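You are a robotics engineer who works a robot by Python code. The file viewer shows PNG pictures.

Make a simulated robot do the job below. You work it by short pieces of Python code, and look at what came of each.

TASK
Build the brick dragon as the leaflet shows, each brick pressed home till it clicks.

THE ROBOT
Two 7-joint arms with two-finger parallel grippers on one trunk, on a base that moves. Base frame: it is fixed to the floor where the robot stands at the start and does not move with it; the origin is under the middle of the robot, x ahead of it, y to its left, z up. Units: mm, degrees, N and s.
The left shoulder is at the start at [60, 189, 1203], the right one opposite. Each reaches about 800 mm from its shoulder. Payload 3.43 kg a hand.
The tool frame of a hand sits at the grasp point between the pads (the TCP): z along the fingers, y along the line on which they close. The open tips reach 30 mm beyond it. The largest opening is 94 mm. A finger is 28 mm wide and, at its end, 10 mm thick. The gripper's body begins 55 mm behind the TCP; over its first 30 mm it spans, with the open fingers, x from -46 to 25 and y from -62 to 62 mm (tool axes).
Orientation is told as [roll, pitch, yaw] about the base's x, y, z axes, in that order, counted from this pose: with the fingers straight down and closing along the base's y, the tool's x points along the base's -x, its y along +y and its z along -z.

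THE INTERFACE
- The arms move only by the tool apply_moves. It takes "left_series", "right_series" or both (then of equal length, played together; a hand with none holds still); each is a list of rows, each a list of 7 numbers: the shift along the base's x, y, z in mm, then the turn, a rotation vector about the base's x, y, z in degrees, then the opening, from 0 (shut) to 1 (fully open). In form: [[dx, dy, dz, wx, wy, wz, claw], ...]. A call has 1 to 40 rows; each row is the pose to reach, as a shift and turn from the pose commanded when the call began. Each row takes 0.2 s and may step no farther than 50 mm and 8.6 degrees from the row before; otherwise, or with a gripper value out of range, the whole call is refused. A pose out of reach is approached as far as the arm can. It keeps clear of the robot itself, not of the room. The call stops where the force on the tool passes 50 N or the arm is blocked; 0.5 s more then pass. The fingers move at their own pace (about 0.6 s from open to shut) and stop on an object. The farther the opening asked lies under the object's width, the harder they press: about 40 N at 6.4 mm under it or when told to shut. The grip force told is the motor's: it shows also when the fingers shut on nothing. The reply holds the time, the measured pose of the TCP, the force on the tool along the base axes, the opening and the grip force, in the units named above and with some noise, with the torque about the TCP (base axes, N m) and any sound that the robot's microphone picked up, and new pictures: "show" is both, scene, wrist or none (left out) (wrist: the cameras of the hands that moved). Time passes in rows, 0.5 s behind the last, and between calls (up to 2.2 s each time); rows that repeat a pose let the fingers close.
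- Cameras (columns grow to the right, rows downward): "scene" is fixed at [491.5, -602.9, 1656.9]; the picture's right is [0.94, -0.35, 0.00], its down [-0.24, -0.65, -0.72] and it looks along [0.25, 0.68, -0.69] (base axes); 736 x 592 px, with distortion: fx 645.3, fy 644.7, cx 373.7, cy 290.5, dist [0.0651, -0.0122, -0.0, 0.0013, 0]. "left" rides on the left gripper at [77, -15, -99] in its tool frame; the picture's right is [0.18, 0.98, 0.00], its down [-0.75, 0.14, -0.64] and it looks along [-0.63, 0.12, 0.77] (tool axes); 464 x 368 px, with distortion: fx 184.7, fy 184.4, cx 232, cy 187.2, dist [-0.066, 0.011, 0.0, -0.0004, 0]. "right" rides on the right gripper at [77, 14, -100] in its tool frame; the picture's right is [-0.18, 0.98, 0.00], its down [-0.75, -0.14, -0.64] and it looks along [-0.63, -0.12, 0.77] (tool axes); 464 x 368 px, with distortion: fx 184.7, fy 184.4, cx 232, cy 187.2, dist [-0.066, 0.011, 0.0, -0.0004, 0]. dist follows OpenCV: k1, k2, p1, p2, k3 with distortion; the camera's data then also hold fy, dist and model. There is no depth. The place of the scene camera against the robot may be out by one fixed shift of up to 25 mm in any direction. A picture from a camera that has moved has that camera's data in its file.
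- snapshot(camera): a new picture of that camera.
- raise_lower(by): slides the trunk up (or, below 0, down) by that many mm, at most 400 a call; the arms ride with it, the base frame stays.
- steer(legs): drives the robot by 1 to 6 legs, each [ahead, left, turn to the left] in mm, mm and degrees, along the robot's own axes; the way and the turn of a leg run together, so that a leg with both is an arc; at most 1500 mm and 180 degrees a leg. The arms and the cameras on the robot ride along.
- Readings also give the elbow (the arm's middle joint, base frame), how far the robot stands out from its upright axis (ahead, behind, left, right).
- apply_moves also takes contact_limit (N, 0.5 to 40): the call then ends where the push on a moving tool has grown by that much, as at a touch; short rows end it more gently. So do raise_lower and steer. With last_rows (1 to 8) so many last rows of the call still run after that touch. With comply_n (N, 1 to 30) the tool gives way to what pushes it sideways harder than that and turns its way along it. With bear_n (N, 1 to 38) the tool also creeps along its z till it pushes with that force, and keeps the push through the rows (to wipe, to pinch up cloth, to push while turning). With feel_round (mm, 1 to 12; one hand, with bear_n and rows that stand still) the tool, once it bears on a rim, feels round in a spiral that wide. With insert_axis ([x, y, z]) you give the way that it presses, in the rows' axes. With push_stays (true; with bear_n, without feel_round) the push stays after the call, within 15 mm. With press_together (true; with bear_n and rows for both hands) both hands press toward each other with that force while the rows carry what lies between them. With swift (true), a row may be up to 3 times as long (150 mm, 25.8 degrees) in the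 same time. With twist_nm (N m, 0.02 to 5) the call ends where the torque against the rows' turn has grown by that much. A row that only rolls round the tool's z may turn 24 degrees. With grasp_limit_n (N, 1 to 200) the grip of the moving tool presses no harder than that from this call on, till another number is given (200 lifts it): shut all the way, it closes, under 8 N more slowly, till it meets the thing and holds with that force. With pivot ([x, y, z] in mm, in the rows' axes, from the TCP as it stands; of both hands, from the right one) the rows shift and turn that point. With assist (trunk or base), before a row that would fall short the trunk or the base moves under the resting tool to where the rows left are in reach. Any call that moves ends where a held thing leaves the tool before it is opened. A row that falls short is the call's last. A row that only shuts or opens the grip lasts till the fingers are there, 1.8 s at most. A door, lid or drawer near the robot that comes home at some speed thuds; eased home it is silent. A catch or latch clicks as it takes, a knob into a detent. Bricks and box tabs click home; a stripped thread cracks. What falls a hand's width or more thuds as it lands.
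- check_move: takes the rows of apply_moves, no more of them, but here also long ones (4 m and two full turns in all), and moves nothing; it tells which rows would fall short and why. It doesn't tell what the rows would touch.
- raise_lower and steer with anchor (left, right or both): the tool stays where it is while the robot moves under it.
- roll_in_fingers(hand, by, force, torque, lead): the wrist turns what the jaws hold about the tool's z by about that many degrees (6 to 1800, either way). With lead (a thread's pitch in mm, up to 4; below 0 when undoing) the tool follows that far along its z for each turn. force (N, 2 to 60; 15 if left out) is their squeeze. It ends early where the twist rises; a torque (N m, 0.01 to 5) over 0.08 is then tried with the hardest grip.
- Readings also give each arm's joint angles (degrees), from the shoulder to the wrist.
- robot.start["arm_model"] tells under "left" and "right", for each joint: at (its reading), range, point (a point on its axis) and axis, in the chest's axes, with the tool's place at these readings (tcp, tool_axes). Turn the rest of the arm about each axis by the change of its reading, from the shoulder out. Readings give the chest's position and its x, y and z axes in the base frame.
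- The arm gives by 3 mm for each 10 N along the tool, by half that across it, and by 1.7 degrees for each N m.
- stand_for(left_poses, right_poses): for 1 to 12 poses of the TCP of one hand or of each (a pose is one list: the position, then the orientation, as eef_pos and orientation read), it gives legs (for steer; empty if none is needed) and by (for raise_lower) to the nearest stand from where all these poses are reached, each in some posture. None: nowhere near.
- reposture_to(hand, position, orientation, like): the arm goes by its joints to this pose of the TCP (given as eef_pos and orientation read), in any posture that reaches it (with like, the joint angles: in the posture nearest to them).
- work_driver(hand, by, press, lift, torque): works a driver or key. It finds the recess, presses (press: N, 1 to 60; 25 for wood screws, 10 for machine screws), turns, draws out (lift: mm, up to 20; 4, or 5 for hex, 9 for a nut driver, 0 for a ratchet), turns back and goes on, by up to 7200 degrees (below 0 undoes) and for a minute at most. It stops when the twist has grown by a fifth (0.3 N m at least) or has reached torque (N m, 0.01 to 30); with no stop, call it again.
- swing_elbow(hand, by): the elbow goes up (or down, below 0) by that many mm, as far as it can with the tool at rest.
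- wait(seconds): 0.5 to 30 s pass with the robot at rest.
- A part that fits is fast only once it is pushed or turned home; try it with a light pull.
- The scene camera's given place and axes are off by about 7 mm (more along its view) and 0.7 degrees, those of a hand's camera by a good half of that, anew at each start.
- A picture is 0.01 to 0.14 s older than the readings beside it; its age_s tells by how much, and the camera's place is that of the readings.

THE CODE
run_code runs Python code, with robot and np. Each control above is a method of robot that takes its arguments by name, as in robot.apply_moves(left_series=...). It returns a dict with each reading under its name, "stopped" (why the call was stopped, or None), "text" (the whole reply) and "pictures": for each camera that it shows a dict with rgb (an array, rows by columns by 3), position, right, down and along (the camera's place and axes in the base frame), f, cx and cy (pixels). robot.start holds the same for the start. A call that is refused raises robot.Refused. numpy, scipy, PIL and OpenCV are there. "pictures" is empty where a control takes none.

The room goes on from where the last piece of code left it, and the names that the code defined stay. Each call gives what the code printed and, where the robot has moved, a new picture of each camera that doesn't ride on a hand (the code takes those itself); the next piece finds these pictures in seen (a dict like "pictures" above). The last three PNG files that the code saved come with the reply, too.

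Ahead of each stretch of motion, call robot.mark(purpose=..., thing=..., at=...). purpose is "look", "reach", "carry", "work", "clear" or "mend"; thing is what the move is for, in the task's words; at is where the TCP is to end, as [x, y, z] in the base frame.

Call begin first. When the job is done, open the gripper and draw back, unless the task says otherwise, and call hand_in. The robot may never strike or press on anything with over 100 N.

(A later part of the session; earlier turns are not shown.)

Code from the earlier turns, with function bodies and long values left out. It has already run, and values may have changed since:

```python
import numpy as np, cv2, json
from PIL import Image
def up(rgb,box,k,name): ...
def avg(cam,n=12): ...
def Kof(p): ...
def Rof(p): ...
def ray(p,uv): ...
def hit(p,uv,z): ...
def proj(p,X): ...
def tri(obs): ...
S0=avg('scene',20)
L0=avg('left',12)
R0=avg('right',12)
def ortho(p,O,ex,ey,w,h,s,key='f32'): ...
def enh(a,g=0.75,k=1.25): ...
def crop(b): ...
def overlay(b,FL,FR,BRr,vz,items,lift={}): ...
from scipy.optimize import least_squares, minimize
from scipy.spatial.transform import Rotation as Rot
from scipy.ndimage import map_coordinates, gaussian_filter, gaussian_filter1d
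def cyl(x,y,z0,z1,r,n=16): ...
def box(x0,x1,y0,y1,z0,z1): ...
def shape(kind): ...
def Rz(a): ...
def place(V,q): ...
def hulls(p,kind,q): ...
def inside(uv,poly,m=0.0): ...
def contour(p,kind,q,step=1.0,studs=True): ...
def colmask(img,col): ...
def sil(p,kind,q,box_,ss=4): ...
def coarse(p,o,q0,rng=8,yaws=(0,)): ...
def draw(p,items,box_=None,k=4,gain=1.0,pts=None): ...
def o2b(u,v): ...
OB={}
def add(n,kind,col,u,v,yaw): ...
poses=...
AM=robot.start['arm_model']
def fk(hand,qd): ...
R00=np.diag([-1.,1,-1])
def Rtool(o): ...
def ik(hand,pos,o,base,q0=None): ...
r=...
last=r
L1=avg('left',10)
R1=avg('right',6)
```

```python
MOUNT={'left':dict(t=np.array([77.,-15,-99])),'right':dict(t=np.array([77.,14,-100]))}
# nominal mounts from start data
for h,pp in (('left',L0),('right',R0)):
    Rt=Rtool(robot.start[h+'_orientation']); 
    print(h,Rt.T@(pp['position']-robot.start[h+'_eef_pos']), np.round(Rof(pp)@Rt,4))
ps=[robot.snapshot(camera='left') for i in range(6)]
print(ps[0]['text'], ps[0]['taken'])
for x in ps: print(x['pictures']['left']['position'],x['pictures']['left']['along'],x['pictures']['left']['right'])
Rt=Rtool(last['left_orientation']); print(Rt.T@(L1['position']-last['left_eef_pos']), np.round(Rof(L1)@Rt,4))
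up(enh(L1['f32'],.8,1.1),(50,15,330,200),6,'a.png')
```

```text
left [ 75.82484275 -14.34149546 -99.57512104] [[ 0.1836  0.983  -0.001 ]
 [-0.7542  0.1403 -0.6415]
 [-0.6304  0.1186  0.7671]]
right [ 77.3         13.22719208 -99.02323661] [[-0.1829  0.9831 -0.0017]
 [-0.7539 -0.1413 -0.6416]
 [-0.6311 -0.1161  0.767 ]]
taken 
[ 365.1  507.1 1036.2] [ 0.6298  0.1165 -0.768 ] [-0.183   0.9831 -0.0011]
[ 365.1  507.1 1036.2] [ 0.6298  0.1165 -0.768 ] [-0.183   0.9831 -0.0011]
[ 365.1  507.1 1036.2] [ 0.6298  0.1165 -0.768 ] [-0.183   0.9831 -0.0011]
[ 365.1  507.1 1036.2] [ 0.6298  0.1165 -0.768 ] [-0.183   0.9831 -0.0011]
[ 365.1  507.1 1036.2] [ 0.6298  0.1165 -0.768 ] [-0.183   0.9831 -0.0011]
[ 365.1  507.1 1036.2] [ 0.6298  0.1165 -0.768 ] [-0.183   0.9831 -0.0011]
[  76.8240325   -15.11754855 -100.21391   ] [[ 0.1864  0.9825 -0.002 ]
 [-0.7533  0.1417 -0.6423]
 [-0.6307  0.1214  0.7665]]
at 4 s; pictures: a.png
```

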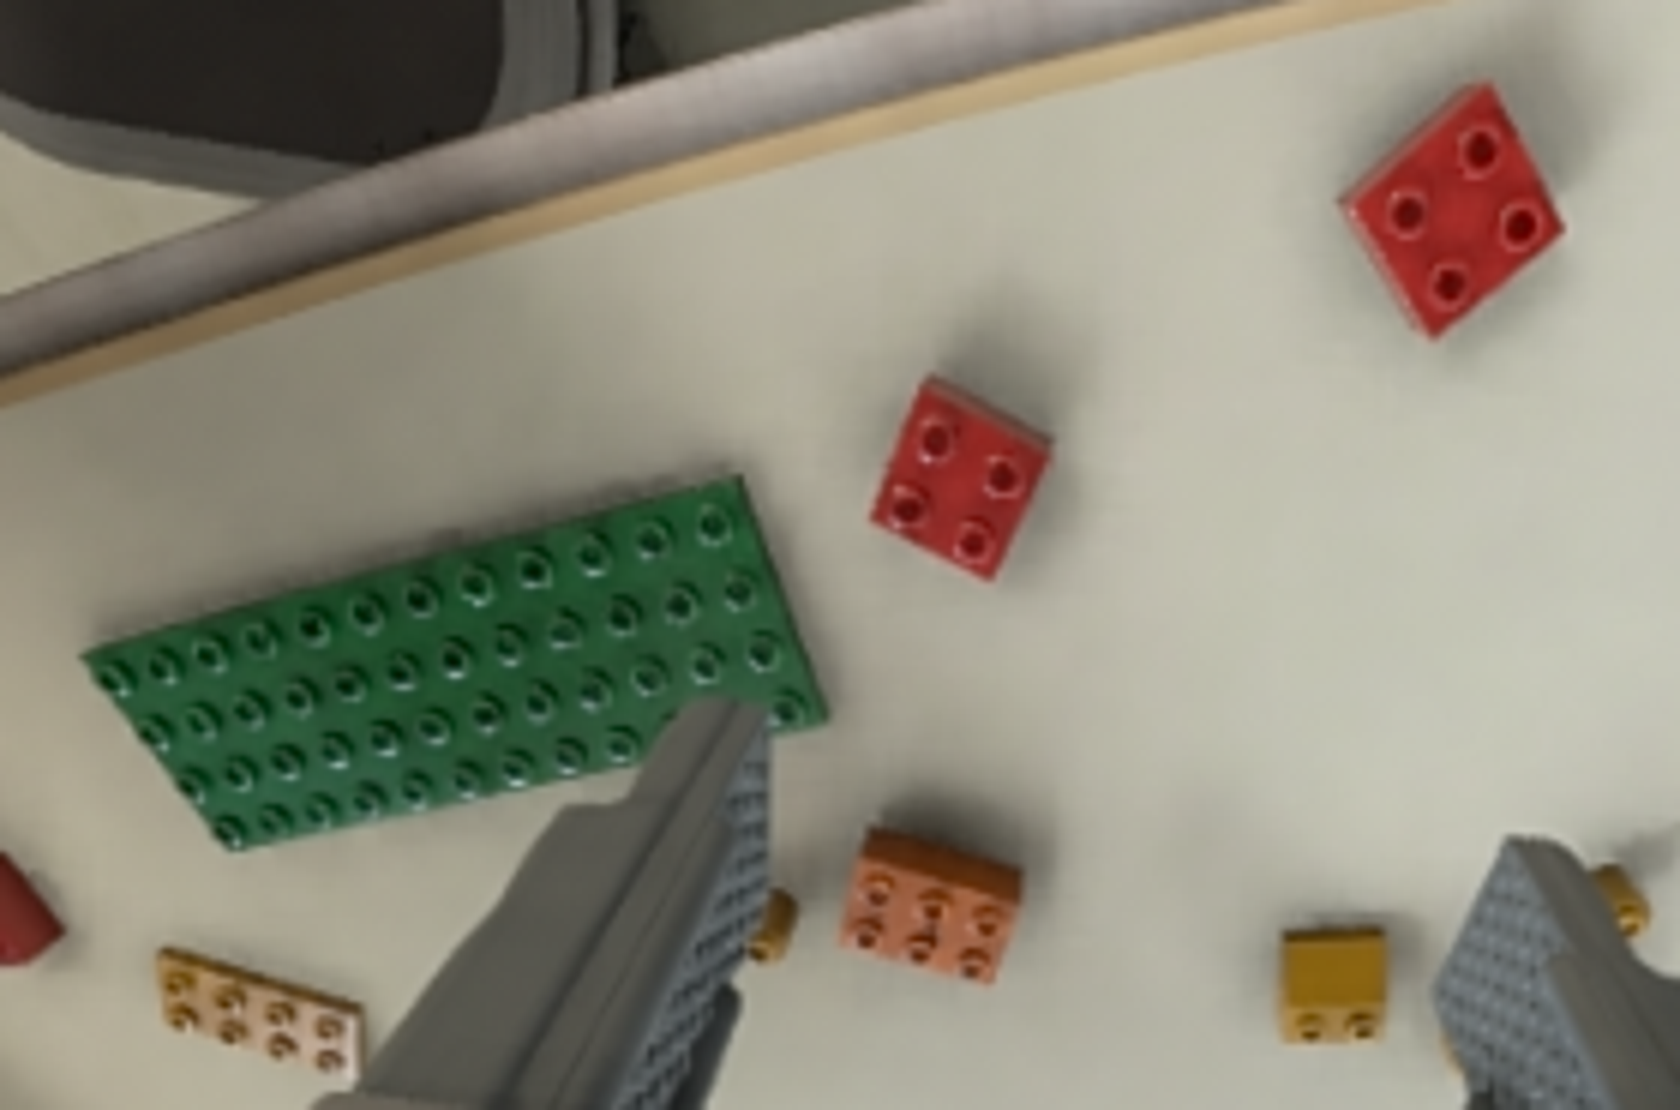

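```python
def orth(R): U,_,Vt=np.linalg.svd(R); return U@Vt
NOM={'left':dict(R=orth(np.array([[0.1835,0.983,0],[-0.7539,0.1407,-0.6418],[-0.6309,0.1178,0.7669]])),t=np.array([77.,-14.5,-99.4])),
     'right':dict(R=orth(np.array([[-0.1835,0.983,0],[-0.7539,-0.1407,-0.6418],[-0.6309,-0.1178,0.7669]])),t=np.array([77.,14.4,-99.6]))}
CAL={'left':np.zeros(7),'right':np.zeros(7),'scene':np.zeros(7)}   # shift (cam axes), turn (deg), focal scale %
def toolpose(p,h='left'):
    Rt=orth(Rof(p)).T@NOM[h]['R']; return p['position']-Rt@NOM[h]['t'],Rt
def corr(p,cam,c=None,extra=None):
    c=CAL[cam] if c is None else c
    R=orth(Rof(p)); q=dict(p); q['position']=p['position']+R.T@c[:3]
    R2=Rot.from_rotvec(np.radians(c[3:6])).as_matrix()@R
    if extra is not None: q['position']=q['position']+extra[:3]; R2=R2@Rot.from_rotvec(np.radians(extra[3:6])).as_matrix().T
    q['right'],q['down'],q['along']=R2; q['f']=p['f']*(1+c[6]/100); q['fy']=p['fy']*(1+c[6]/100); return q
def fingerhulls(p,cam,w):
    T,Rt=toolpose(p,cam); pc=corr(p,cam); out=[]
    for s in(-1,1):
        for V in (np.vstack([box(-10,10,s*w/2,s*(w/2+10),30,30),box(-14,14,s*w/2,s*(w/2+11),8,8)]),np.vstack([box(-14,14,s*w/2,s*(w/2+17),8,8),box(-15,15,s*w/2,s*(w/2+22),-55,-55)])):
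            uv=proj(pc,V@Rt.T+T); out.append(cv2.convexHull(uv.astype(np.float32)).reshape(-1,2).astype(float))
    out.append(np.array([[90,205],[400,228],[400,380],[30,380]],float) if cam=='left' else np.array([[85,240],[375,220],[440,380],[50,380]],float))
    return out
def prep(p):
    if 'sm' not in p: p['sm']=np.stack([gaussian_filter(p['f32'][...,i],0.5) for i in range(3)],-1); p['cm']={c:colmask(p['f32'],c) for c in 'rgyo'}
def samp(img,uv):
    if img.ndim==2: return map_coordinates(img,[uv[...,1],uv[...,0]],order=1,mode='nearest')
    return np.stack([cv2.remap(img[...,i],uv[...,0].astype(np.float32),uv[...,1].astype(np.float32),cv2.INTER_CUBIC) for i in range(3)],-1)
def measure(v,name,q,kind,col,rng=2.0,others=(),studs=True,fm=2.0):
    p=v['p']; prep(p); pc=corr(p,v['cam'],extra=v.get('ex')); c=np.array(q[:3])-pc['position']
    if (c@pc['along'])/np.linalg.norm(c)<0.5: return None
    Pl,N=contour(pc,kind,q,1.0,studs); X=place(Pl,q); uv=proj(pc,X); h_,w_=p['rgb'].shape[:2]
    ok=(uv[:,0]>4)&(uv[:,0]<w_-5)&(uv[:,1]>4)&(uv[:,1]<h_-5)
    if v['cam']!='scene':
        for hl in fingerhulls(p,v['cam'],v['w']): ok&=~inside(uv,hl,fm)
    for k2,q2,c2 in others:
        cc=np.array(q2[:3])-pc['position']
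        if (cc@pc['along'])/np.linalg.norm(cc)<0.4: continue
        V=np.vstack(shape(k2)); hl=cv2.convexHull(proj(pc,place(V,q2)).astype(np.float32)).reshape(-1,2).astype(float)
        front=(q2[2]>q[2]+1) or (abs(q2[2]-q[2])<=1 and np.linalg.norm(cc[:2])<np.linalg.norm(c[:2]))
        if front or c2==col or {c2,col}<={'o','y'} or {c2,col}<={'o','r'}: ok&=~inside(uv,hl,1.5)
    if ok.sum()<6: return None
    Pl,N,uv=Pl[ok],N[ok],uv[ok]
    t=np.arange(-rng-1,rng+1.01,0.125); L=uv[:,None,:]+t[None,:,None]*N[:,None,:]
    S=samp(p['sm'],L); g=np.linalg.norm(gaussian_filter1d(S,2.0,axis=1,order=1),axis=2)*8
    cm=p['cm'][col]; dc=samp(cm,L-1.8*N[:,None,:])-samp(cm,L+1.8*N[:,None,:])
    sc=g*np.clip(dc+0.1,0.02,0.6)*np.exp(-0.5*(t/(rng*1.2))**2); sc[:,:8]=0; sc[:,-8:]=0
    i=sc.argmax(1); ar=np.arange(len(i))
    for it in range(6):
        i=np.clip(i+(g[ar,np.minimum(i+1,len(t)-1)]>g[ar,i]).astype(int)-(g[ar,np.maximum(i-1,0)]>g[ar,i]).astype(int),1,len(t)-2)
    a,b,c_=g[ar,i-1],g[ar,i],g[ar,i+1]; off=np.clip(0.5*(a-c_)/(a-2*b+c_-1e-9),-1,1)*0.125
    good=(dc[ar,i]>0.3)&(b>6)&(abs(t[i])<rng+.3)
    if good.sum()<6: return None
    return dict(name=name,Pl=Pl[good],N=N[good],m=(uv+(t[i]+off)[:,None]*N)[good])
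VIEWS=[]
def addview(p,cam,w,names=None,tag=''):
    v=dict(p=p,cam=cam,w=w,names=list(names or OB.keys()),tag=tag); VIEWS.append(v); return v
ZT_=[739.]
def remeasure(v,rng):
    v['obs']=[]
    for n in v['names']:
        o=OB[n]; m=measure(v,n,o['q'],o['kind'],o['col'],rng,[(OB[k]['kind'],OB[k]['q'],OB[k]['col']) for k in v['names'] if k!=n]+v.get('occ',[]))
        if m: v['obs'].append(m)
BIAS={'left':0.,'right':0.,'scene':0.}
def bundle(views,rngs=(3,2,1.5),cams=('left','right','scene'),verbose=True,sig=0.15,exsig=(0.3,0.05)):
    for rng in rngs:
        if rng: 
            for v in views: remeasure(v,rng)
        names=sorted({m['name'] for v in views for m in v['obs']})
        x0=np.r_[ZT_[0],np.concatenate([np.r_[CAL[c],BIAS[c]] for c in cams]),np.concatenate([OB[n]['q'][[0,1,3]] for n in names]),np.concatenate([v.get('ex',np.zeros(6)) for v in views])]
        k0=1+8*len(cams); k1=k0+3*len(names)
        def res(x,split=False):
            out=[]; cal={c:x[1+8*i:9+8*i] for i,c in enumerate(cams)}
            Q={n:[x[k0+3*i],x[k0+3*i+1],x[0]+OB[n].get('dz',0),x[k0+3*i+2]] for i,n in enumerate(names)}
            for j,v in enumerate(views):
                c=cal.get(v['cam'],np.r_[CAL[v['cam']],BIAS[v['cam']]]); pc=corr(v['p'],v['cam'],c[:7],x[k1+6*j:k1+6*j+6])
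                if not v['obs']: out.append(np.zeros(0)); continue
                X=np.vstack([place(m['Pl'],Q[m['name']]) for m in v['obs']])
                out.append(((proj(pc,X)-np.vstack([m['m'] for m in v['obs']]))*np.vstack([m['N'] for m in v['obs']])).sum(1)+c[7])
            if split: return out
            e=np.concatenate(out); e=np.sign(e)*np.sqrt(2*0.3**2*(np.sqrt(1+(e/0.3)**2)-1))/ (sig*4)
            pr=[cal[c]/(np.array([15,15,15,.7,.7,.7,.2,.3]) if c=='scene' else np.array([3,3,3,.4,.4,.4,.2,.3])) for c in cams]
            pr+=[x[k1:]/np.tile([exsig[0]]*3+[exsig[1]]*3,len(views)),(x[k0:k1]-x0[k0:k1])/50]
            return np.r_[e,np.concatenate(pr)]
        r=least_squares(res,x0,max_nfev=12,x_scale='jac'); x=r.x; ZT_[0]=x[0]
        for i,c in enumerate(cams): CAL[c]=x[1+8*i:8+8*i].copy(); BIAS[c]=x[8+8*i]
        for i,n in enumerate(names): OB[n]['q']=np.array([x[k0+3*i],x[k0+3*i+1],0,x[k0+3*i+2]])
        for n in OB: OB[n]['q'][2]=x[0]+OB[n].get('dz',0)
        for j,v in enumerate(views): v['ex']=x[k1+6*j:k1+6*j+6].copy()
    if verbose:
        sd=np.sqrt(np.diag(np.linalg.inv(r.jac.T@r.jac)))
        print('ZT',round(x[0],2),'+-',round(sd[0],2))
        for i,c in enumerate(cams): print(c,np.round(x[1+8*i:9+8*i],2),'+-',np.round(sd[1+8*i:9+8*i],2))
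        for v,e in zip(views,res(x,True)): print(v['tag'],v['cam'],len(e),'med',np.round(np.median(abs(e)),2) if len(e) else None,np.round(v['ex'],2),[m['name'] for m in v['obs']])
        for i,n in enumerate(names): print(n,np.round(OB[n]['q'],1),np.round(sd[k0+3*i:k0+3*i+3],2))
def show(v,box_=None,k=4,name='a.png',extra=()):
    pc=corr(v['p'],v['cam'],extra=v.get('ex'))
    im=draw(pc,[(OB[n]['kind'],OB[n]['q']) for n in v['names']]+list(extra),box_,k,1.1)
    Image.fromarray(im).save(name)
vS=addview(S0,'scene',0,tag='S0'); vL0=addview(L0,'left',94,tag='L0'); vR0=addview(R0,'right',94,tag='R0'); vL1=addview(L1,'left',94,tag='L1'); vR1=addview(R1,'right',94,tag='R1')
# first guess of the scene camera's error from coarse fits in the hand views
A=[];B=[]
for p,ns in ((L1,['r1','r2','orange','yA']),(R1,['arch','yp']),(R0,['plate'])):
    for n in ns:
        q=coarse(p,OB[n],OB[n]['q']+[8,8,0,0],rng=7); print(n,np.round(q-OB[n]['q'],1))
```

```text
r1 [-2.6 10.2  0.  -4.7]
r2 [-7.3 16.8  0.   1.7]
orange [-0.4 10.1  0.  -1. ]
yA [-0.5 11.7  0.   5. ]
arch [ 6.7 10.6  0.   0.4]
yp [ 9.5 14.2  0.  -1.6]
plate [12.6 15.1  0.   0.7]
at 4 s; pictures: none, as the robot has not moved
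```

```python
remeasure(vS,2)
for n in OB: OB[n]['q'][:2]+=[3,12]
CAL['scene'][:3]=Rof(S0)@np.array([3,12,0.])
for rng in (5,4):
    for v in VIEWS[1:]: remeasure(v,rng)
    bundle(VIEWS,rngs=(0,),verbose=False)
bundle(VIEWS,rngs=(3,2,1.5))
show(vL1,(0,15,340,250),5,'a.png'); show(vR1,(250,0,464,230),5,'b.png')
```

```text
ZT 749.3 +- 2.15
left [-4.58  0.8   1.09  0.26 -0.2   0.11  0.06 -0.19] +- [2.13 2.17 2.15 0.08 0.08 0.1  0.17 0.03]
right [ 3.36 -2.54 -2.69 -0.08  0.07  0.49  0.09 -0.31] +- [2.13 2.15 2.14 0.1  0.1  0.11 0.18 0.03]
scene [ 1.888e+01 -7.280e+00  1.230e+01 -1.700e-01  1.120e+00 -1.400e-01
 -1.000e-02 -2.100e-01] +- [2.98 2.93 3.56 0.1  0.12 0.1  0.2  0.03]
S0 scene 1075 med 0.14 [ 0.01  0.   -0.    0.    0.    0.  ] ['plate', 'r1', 'r2', 'r3', 'r4', 'arch', 'orange', 'yA', 'yB', 'yp', 'rs', 'h1', 'h2', 'xy', 'xr']
L0 left 275 med 0.12 [ 0.05  0.06  0.09  0.   -0.02 -0.  ] ['plate', 'r1', 'r2', 'arch', 'orange', 'yA', 'h1', 'h2', 'xy']
R0 right 488 med 0.22 [ 0.1   0.05 -0.04 -0.02 -0.01  0.  ] ['plate', 'r1', 'arch', 'orange', 'rs', 'h1', 'xr']
L1 left 966 med 0.12 [-0.03 -0.1  -0.1  -0.    0.02  0.01] ['plate', 'r1', 'r2', 'r3', 'r4', 'arch', 'orange', 'yA', 'yp', 'rs', 'h1', 'h2', 'xr']
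R1 right 620 med 0.22 [-0.13 -0.01  0.04  0.02  0.01  0.  ] ['r3', 'arch', 'yp', 'rs', 'xr']
arch [548.7 154.9 749.3 -82.1] [2.15 2.11 0.19]
h1 [571.4 441.3 749.3  -1.9] [2.2  2.15 4.73]
h2 [514.7 689.5 749.3 -12.6] [2.33 2.22 7.7 ]
orange [554.9 489.3 749.3 -98.2] [2.2  2.14 0.51]
plate [511.4 354.8 749.3 -67.9] [2.15 2.11 0.13]
r1 [435.5 484.4 749.3 -16.9] [2.18 2.12 0.51]
r2 [364.7 576.5 749.3  51.5] [2.22 2.14 0.47]
r3 [611.5 188.9 749.3  15.4] [2.16 2.13 0.58]
r4 [837.9 173.1 749.3 -27.8] [2.29 2.27 0.94]
rs [763.4 100.8 749.3 142.3] [2.26 2.21 0.6 ]
xr [622.8 145.1 749.3 -68.6] [2.17 2.14 0.62]
xy [560.2 680.3 749.3 -67.5] [2.34 2.26 1.22]
yA [561.  616.3 749.3 193.4] [2.28 2.18 1.1 ]
yB [787.9 211.3 749.3 130.1] [2.27 2.26 1.77]
yp [ 644.2  268.1  749.3 -103.1] [2.17 2.16 0.33]
at 4 s; pictures: a.png, b.png
```

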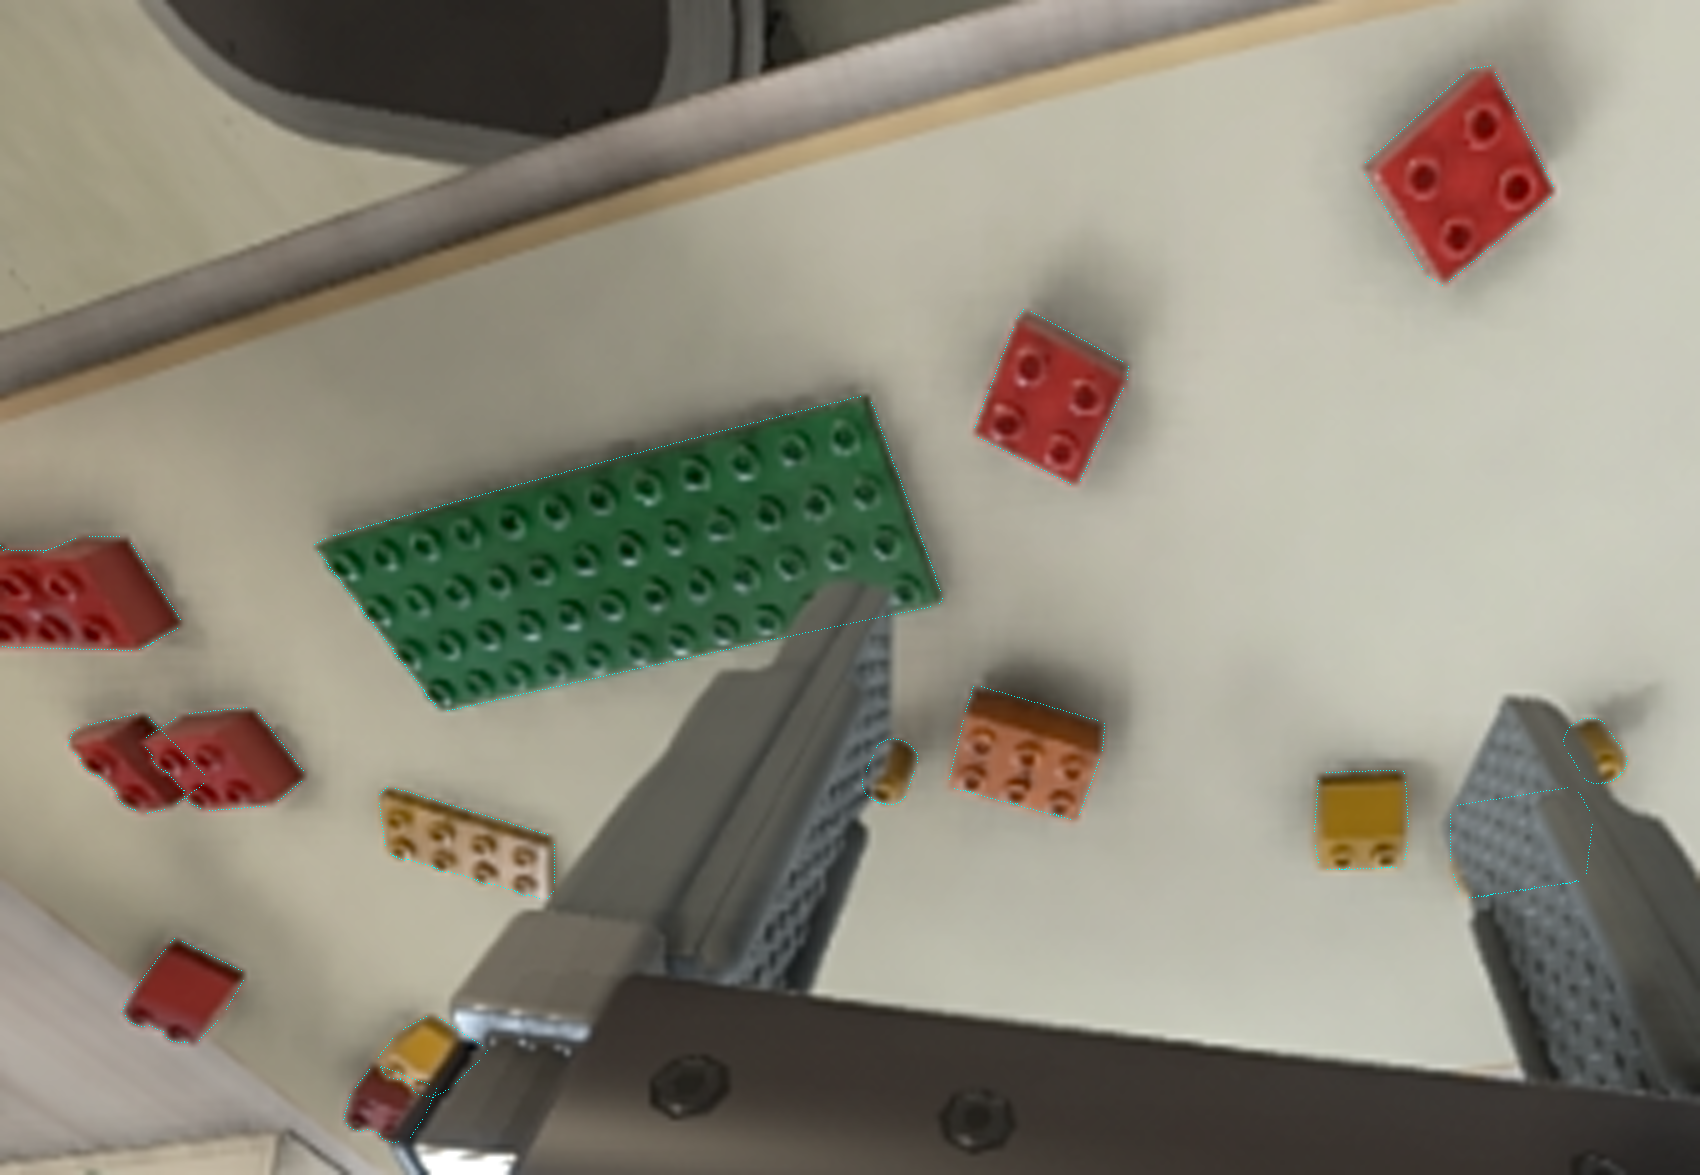

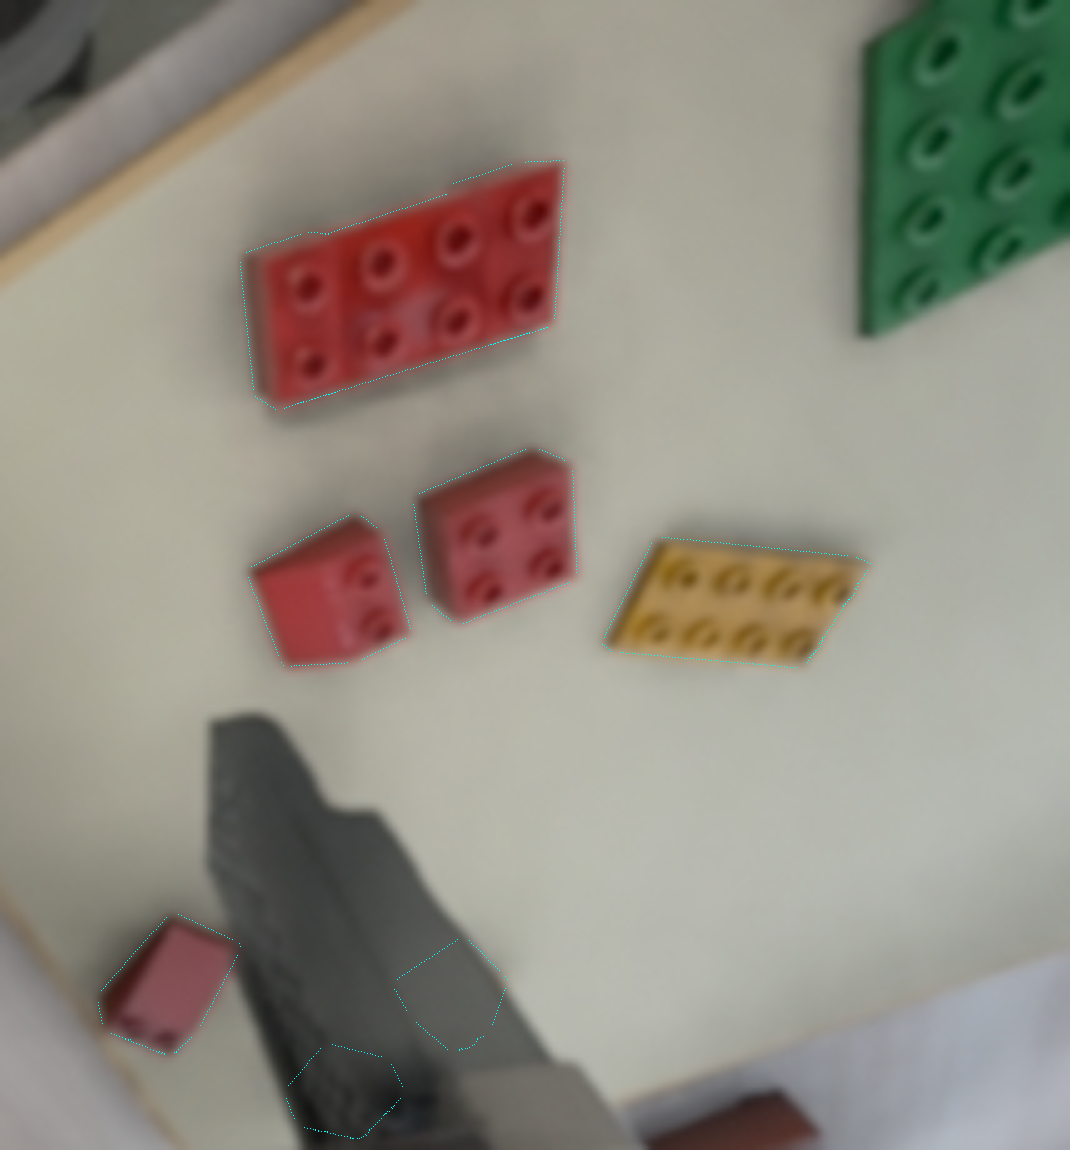

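```python
T,Rt=toolpose(L1); pc=corr(L1,'left')
pts=np.array([[14,-47,30],[-14,-47,30],[14,-57,30],[14,47,30],[-14,47,30],[14,57,30],[14,47,0],[14,-47,0],[-14,47,0],[-14,-47,0]],float)
uv=proj(pc,pts@Rt.T+T); print(np.round(uv,1)); print(np.round(proj(L1,pts@Rt.T+T),1))
Image.fromarray(draw(pc,[],(110,120,370,240),7,1.4,pts=uv)).save('a.png')
```

```text
[[178.3 130.4]
 [178.  162.3]
 [164.5 128.2]
 [298.7 151.7]
 [285.9 179. ]
 [310.2 153.8]
 [311.2 173.9]
 [167.2 150.5]
 [294.6 203. ]
 [168.5 185.4]]
[[173.2 133.1]
 [173.6 164.4]
 [159.6 130.9]
 [293.2 153.6]
 [281.1 180.7]
 [304.7 155.7]
 [304.5 175.9]
 [161.2 153.3]
 [289.  204.7]
 [163.4 187.5]]
at 4 s; pictures: a.png
```

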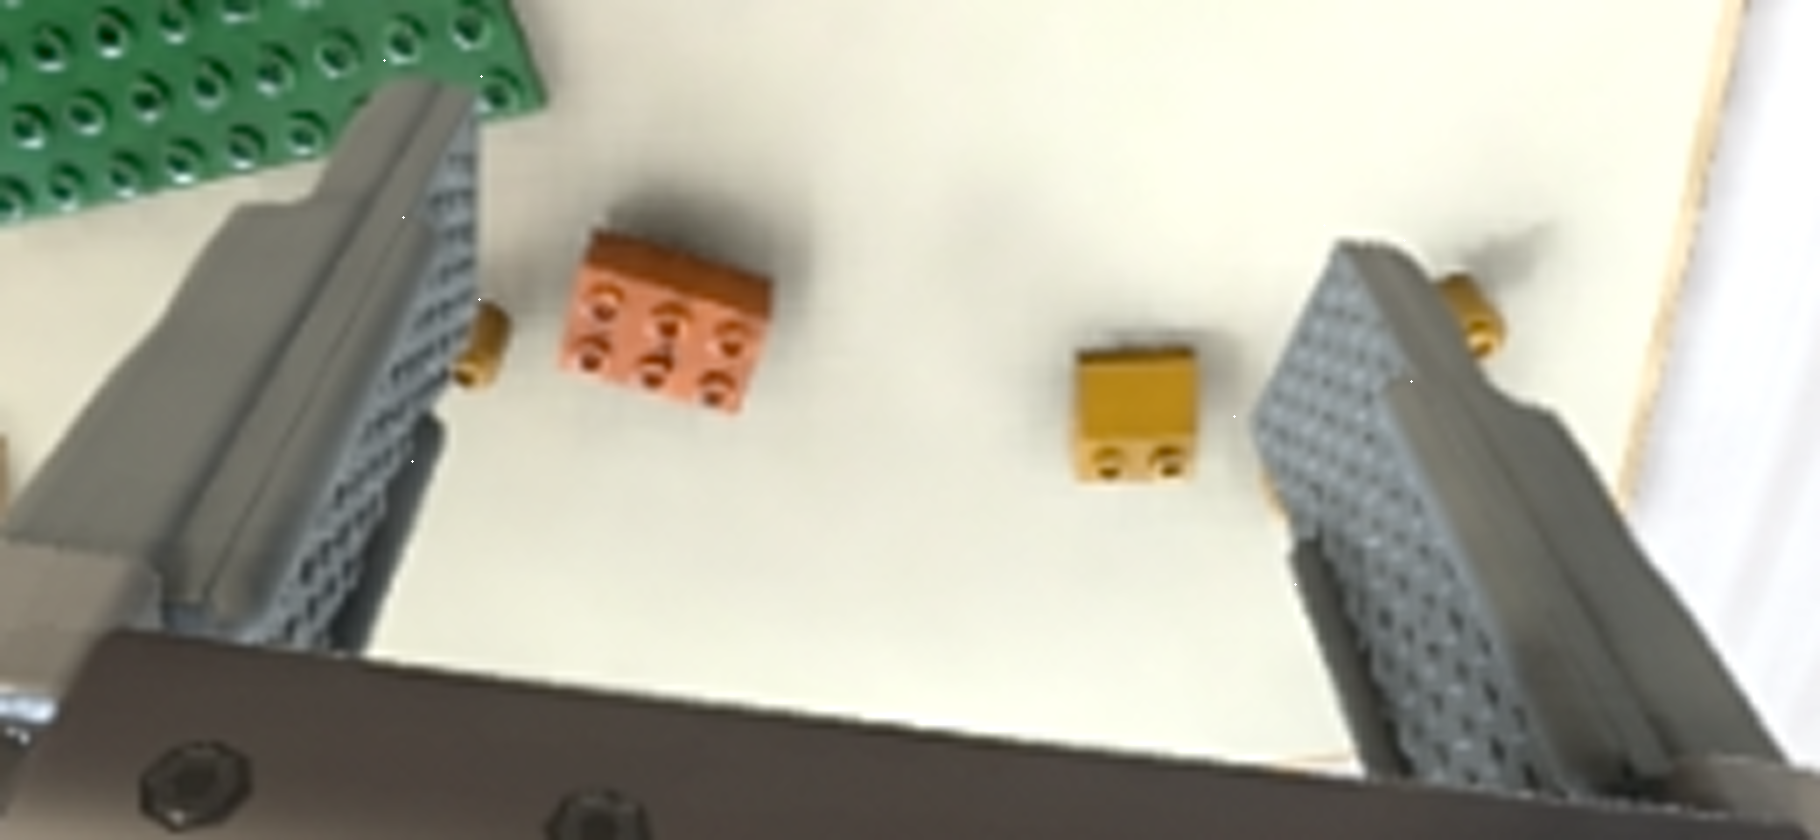

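```python
def cur(h='left'):
    p=robot.snapshot(camera=h)['pictures'][h]; return toolpose(p,h)
def ori(Rt): return Rot.from_matrix(Rt@R00).as_euler('xyz',degrees=True)
def spline(W,rad=35):
    # polyline with rounded corners -> dense points
    W=[np.array(w,float) for w in W]; out=[W[0]]
    for i in range(1,len(W)-1):
        a,b,c=W[i-1],W[i],W[i+1]; la=np.linalg.norm((b-a)[:3]); lc=np.linalg.norm((c-b)[:3])
        fa=min(rad/max(la,1e-6),0.5 if i>1 else 0.6); fc=min(rad/max(lc,1e-6),0.5 if i<len(W)-2 else 0.6)
        p0=b+(a-b)*fa; p2=b+(c-b)*fc
        for t in np.linspace(0,1,12): out.append((1-t)**2*p0+2*t*(1-t)*b+t*t*p2)
    out.append(W[-1]); D=[out[0]]
    for a,b in zip(out[:-1],out[1:]):
        for t in np.linspace(0,1,11)[1:]: D.append(a+(b-a)*t)
    return np.array(D)
def rows_for(W,h='left',v=42,w=7.5,n=None,rad=35,start=None,tilt=(0,0),hold=0):
    # W: waypoints [x,y,z,yaw,claw]; the first one is [None..., claw] = where the hand is
    T,Rt=start or cur(h); o=ori(Rt)
    y0=o[2]
    W=[np.r_[T,y0,W[0]]]+[np.array(x,float) for x in W[1:]]
    D=spline(W,rad); ds=np.maximum(np.linalg.norm(np.diff(D[:,:3],axis=0),axis=1)/v,abs(np.diff(D[:,3]))/w)+1e-9
    s=np.r_[0,np.cumsum(ds)]; 
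    if n is None: n=max(2,int(np.ceil(s[-1]+1.6)))
    vel=np.ones(n); vel[0]=0.45; vel[-1]=0.3
    if n>3: vel[-2]=0.7; vel[1]=0.9
    u=np.cumsum(vel)/vel.sum()*s[-1]; rows=[]
    for k,x in enumerate(u):
        d=np.array([np.interp(x,s,D[:,j]) for j in range(5)]); f=x/s[-1]
        Rg=Rtool([0,0,d[3]]); Rg=Rot.from_rotvec(np.radians([tilt[0],tilt[1],0])).as_matrix()@Rg
        Rs=Rz(d[3]-y0)@Rt
        Rk=Rot.from_rotvec(Rot.from_matrix(Rg@Rs.T).as_rotvec()*f).as_matrix()@Rs
        rv=np.degrees(Rot.from_matrix(Rk@Rt.T).as_rotvec())
        rows.append([float(a) for a in np.r_[d[:3]-T,rv,np.clip(d[4],0,1)]])
    return rows+[rows[-1]]*hold
def brief(r,h='left'):
    print({k:r[k] for k in ('clock',h+'_eef_pos',h+'_orientation',h+'_ft_force',h+'_ft_torque',h+'_opening',h+'_grip_force',h+'_joint angles','stopped')})
    extra=[l for l in r['text'].split('\n') if not l.startswith(('left_','right_','clock','trunk travel','robot x','stands out','chest'))]
    if extra: print(extra)
ZT=ZT_[0]; q=OB['r1']['q']
sh=np.array([307,-189.]); az=np.radians(np.linspace(37.3,-85,9))[1:]; rr=np.linspace(362,320,9)[1:]
WR=[1]+[[sh[0]+r_*np.cos(a),sh[1]+r_*np.sin(a),914+35*min(1,(i+1)/4),0,1] for i,(a,r_) in enumerate(zip(az,rr))]
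rR=rows_for(WR,'right',v=45)
rL=rows_for([1,[q[0],q[1],ZT+37+45,q[3],0.53]],n=len(rR))
print(len(rR)); c=robot.check_move(left_series=rL,right_series=rR); print(c['text'])
```

```text
18
every row is in reach
at 4 s; pictures: scene
```

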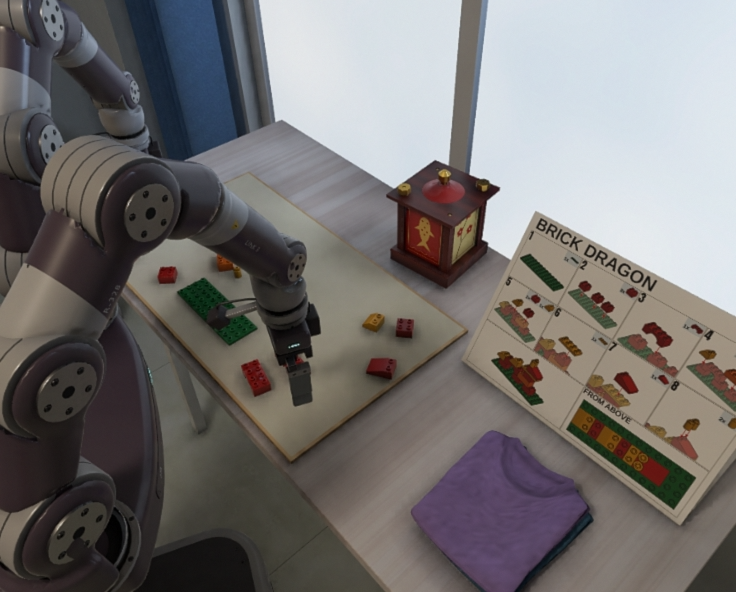

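```python
robot.mark(purpose="reach",thing="red 2x2 brick",at=[q[0],q[1],ZT+37])
r=robot.apply_moves(left_series=rL,right_series=rR); brief(r); brief(r,'right')
def look(tag,w,names=None,n=8,add=True):
    p=avg('left',n); v=dict(p=p,cam='left',w=w,names=list(names or LOOSE),tag=tag)
    if add: VIEWS.append(v)
    T,Rt=toolpose(p); print('tool',np.round(T,2),np.round(ori(Rt),2)); return v
LOOSE=list(OB.keys())
v=look('L2',r['left_opening'])
remeasure(v,4); bundle(VIEWS,rngs=(0,),verbose=False)
bundle(VIEWS,rngs=(2,1.5))
show(v,(0,0,400,260),4)
```

```text
{'clock': 8.8, 'left_eef_pos': [434.2, 483.4, 830.2], 'left_orientation': [-0.1, 0.0, -17.0], 'left_ft_force': [0.0, 0.1, -0.1], 'left_ft_torque': [-0.01, 0.03, -0.02], 'left_opening': 50.2, 'left_grip_force': 0.1, 'left_joint angles': [66.7, 23.7, 29.3, 110.6, -0.1, 16.4, -83.4], 'stopped': None}
["left joints allow a turn about the tool's z of: [80.0, -250.0]", "right joints allow a turn about the tool's z of: [250.0, -80.0]"]
{'clock': 8.8, 'right_eef_pos': [336.1, -506.6, 950.4], 'right_orientation': [-0.1, 0.0, -0.1], 'right_ft_force': [-0.6, -1.1, -0.5], 'right_ft_torque': [-0.02, -0.01, 0.01], 'right_opening': 93.9, 'right_grip_force': 0.1, 'right_joint angles': [84.7, 7.9, 21.5, 113.9, 0.0, 36.7, -84.6], 'stopped': None}
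["left joints allow a turn about the tool's z of: [80.0, -250.0]", "right joints allow a turn about the tool's z of: [250.0, -80.0]"]
tool [434.8  484.06 829.78] [  0.09   0.03 -16.75]
ZT 748.67 +- 2.14
left [-3.96  0.66  0.47  0.19 -0.17  0.16  0.16 -0.2 ] +- [1.35 1.71 1.86 0.07 0.07 0.09 0.14 0.02]
right [ 3.4  -2.84 -2.44 -0.09  0.04  0.54  0.07 -0.31] +- [1.5  1.78 1.89 0.1  0.1  0.1  0.18 0.03]
scene [19.59 -7.35 12.08 -0.17  1.16 -0.1  -0.02 -0.2 ] +- [2.51 2.63 3.26 0.09 0.11 0.1  0.19 0.03]
S0 scene 1076 med 0.14 [ 0.01  0.   -0.    0.    0.    0.  ] ['plate', 'r1', 'r2', 'r3', 'r4', 'arch', 'orange', 'yA', 'yB', 'yp', 'rs', 'h1', 'h2', 'xy', 'xr']
L0 left 275 med 0.14 [ 0.01  0.1   0.09  0.02 -0.02  0.01] ['plate', 'r1', 'r2', 'arch', 'orange', 'yA', 'h1', 'h2', 'xy']
R0 right 490 med 0.21 [ 0.08  0.02 -0.03 -0.03 -0.01  0.  ] ['plate', 'r1', 'arch', 'orange', 'rs', 'h1', 'xr']
L1 left 969 med 0.12 [-0.   -0.17 -0.44  0.04  0.02  0.04] ['plate', 'r1', 'r2', 'r3', 'r4', 'arch', 'orange', 'yA', 'yp', 'rs', 'h1', 'h2', 'xr']
R1 right 618 med 0.22 [-0.11  0.02  0.03  0.02  0.01  0.  ] ['r3', 'arch', 'yp', 'rs', 'xr']
L2 left 796 med 0.12 [ 0.02  0.02  0.35 -0.06  0.01 -0.04] ['plate', 'r2', 'r3', 'arch', 'orange', 'yA', 'h2', 'xy', 'xr']
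arch [548.6 155.1 748.7 -81.9] [1.33 1.42 0.17]
h1 [570.9 441.8 748.7 -33.9] [1.33 1.45 4.93]
h2 [514.1 690.3 748.7 -21. ] [1.47 1.46 3.44]
orange [554.5 489.7 748.7 -98.2] [1.33 1.42 0.45]
plate [511.  355.1 748.7 -67.8] [1.28 1.4  0.12]
r1 [434.8 484.8 748.7 -16.9] [1.31 1.37 0.51]
r2 [363.9 576.9 748.7  51.6] [1.36 1.36 0.24]
r3 [611.3 189.2 748.7  15.5] [1.33 1.46 0.57]
r4 [837.9 173.6 748.7 -27.7] [1.47 1.66 0.95]
rs [763.4 101.2 748.7 142.3] [1.46 1.57 0.6 ]
xr [622.7 145.4 748.7 -68.9] [1.35 1.46 0.59]
xy [559.6 681.1 748.7 -67.9] [1.47 1.48 0.59]
yA [560.4 616.8 748.7 192.2] [1.41 1.46 0.87]
yB [787.9 211.8 748.7 129.9] [1.45 1.64 1.74]
yp [ 643.9  268.4  748.7 -103. ] [1.33 1.48 0.33]
at 9 s; pictures: scene, a.png
```

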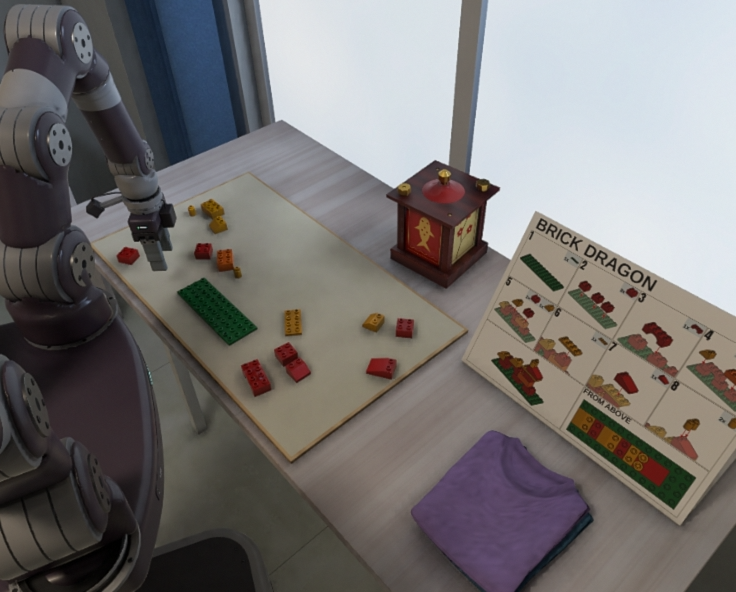

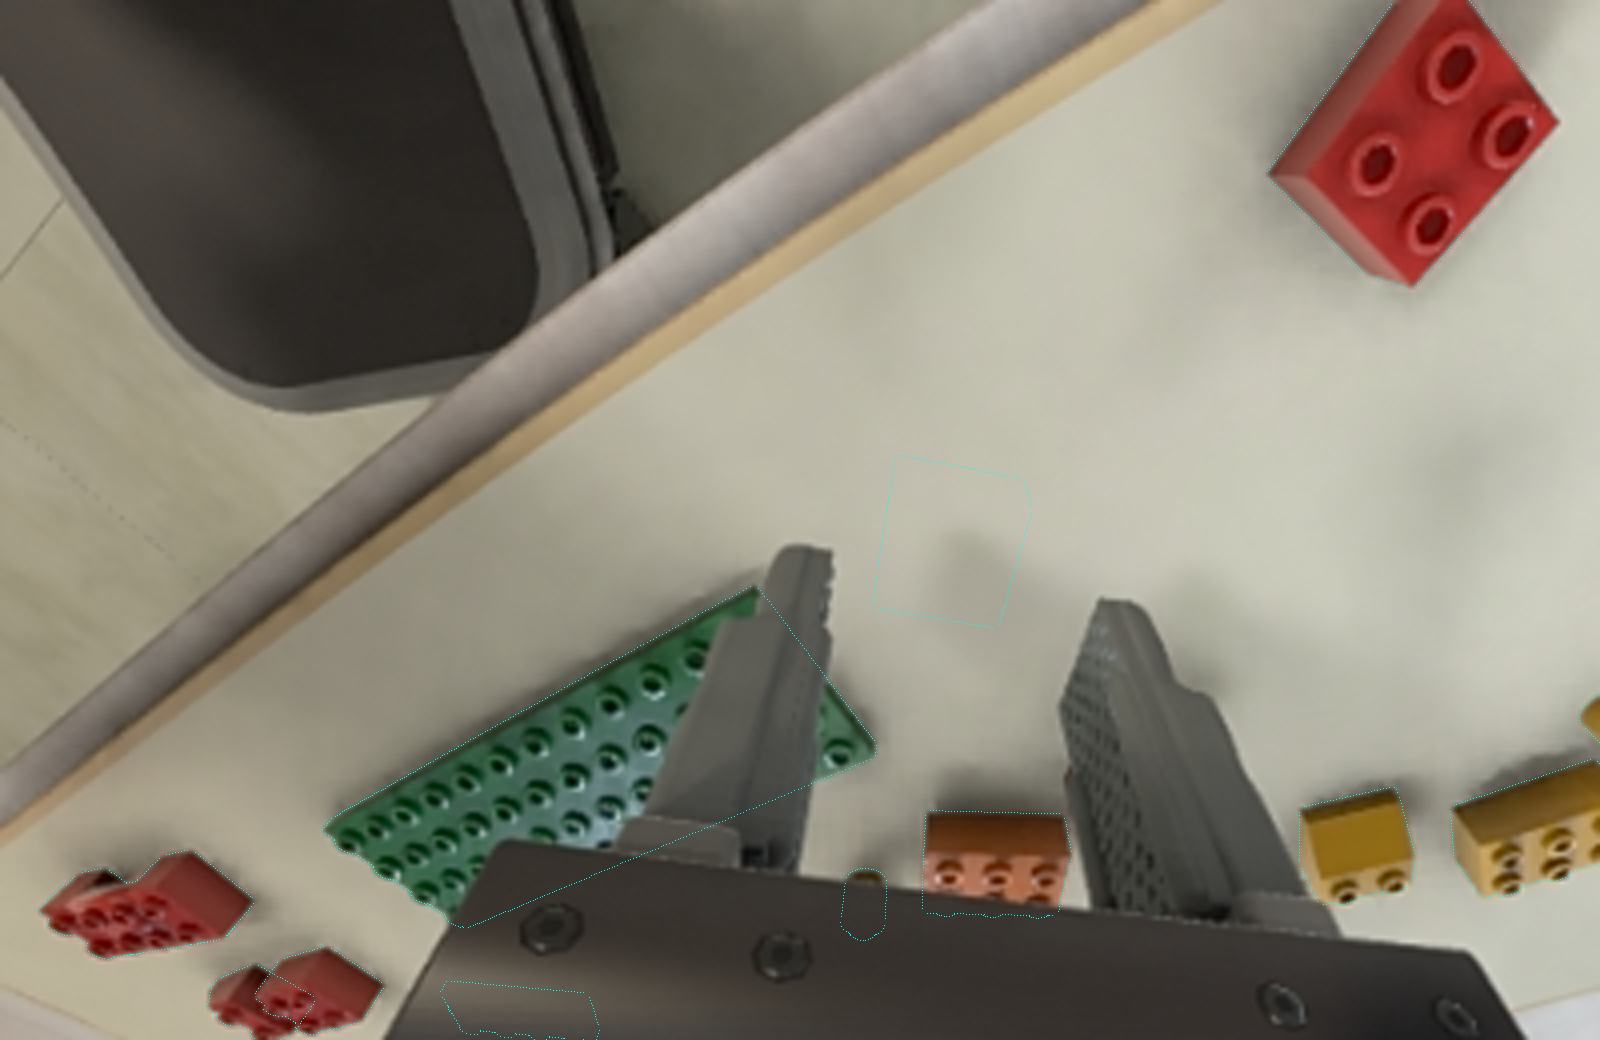

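```python
S1=avg('scene',12); pS=corr(S1,'scene')
def newname(n,n2):
    OB[n2]=dict(OB[n]); OB[n2]['q']=OB[n]['q'].copy()
    LOOSE[LOOSE.index(n)]=n2
newname('r1','r1b'); v['names']=list(LOOSE)
c=hit(pS,(203.5,251),ZT_[0]+11); OB['r1b']['q']=coarse(pS,OB['r1b'],np.r_[c[:2],ZT_[0],0],rng=3,yaws=(-30,0,30)); print(OB['r1b']['q'])
vS1=addview(S1,'scene',0,LOOSE,'S1')
bundle(VIEWS,rngs=(1.5,),verbose=False); print(OB['r1b']['q'])
show(vS1,(105,190,430,405),5)
```

```text
[516.52077738 535.51755943 748.66762967 -13.70621149]
[516.54582932 535.48587305 748.746771   -19.61200415]
at 9 s; pictures: a.png
```

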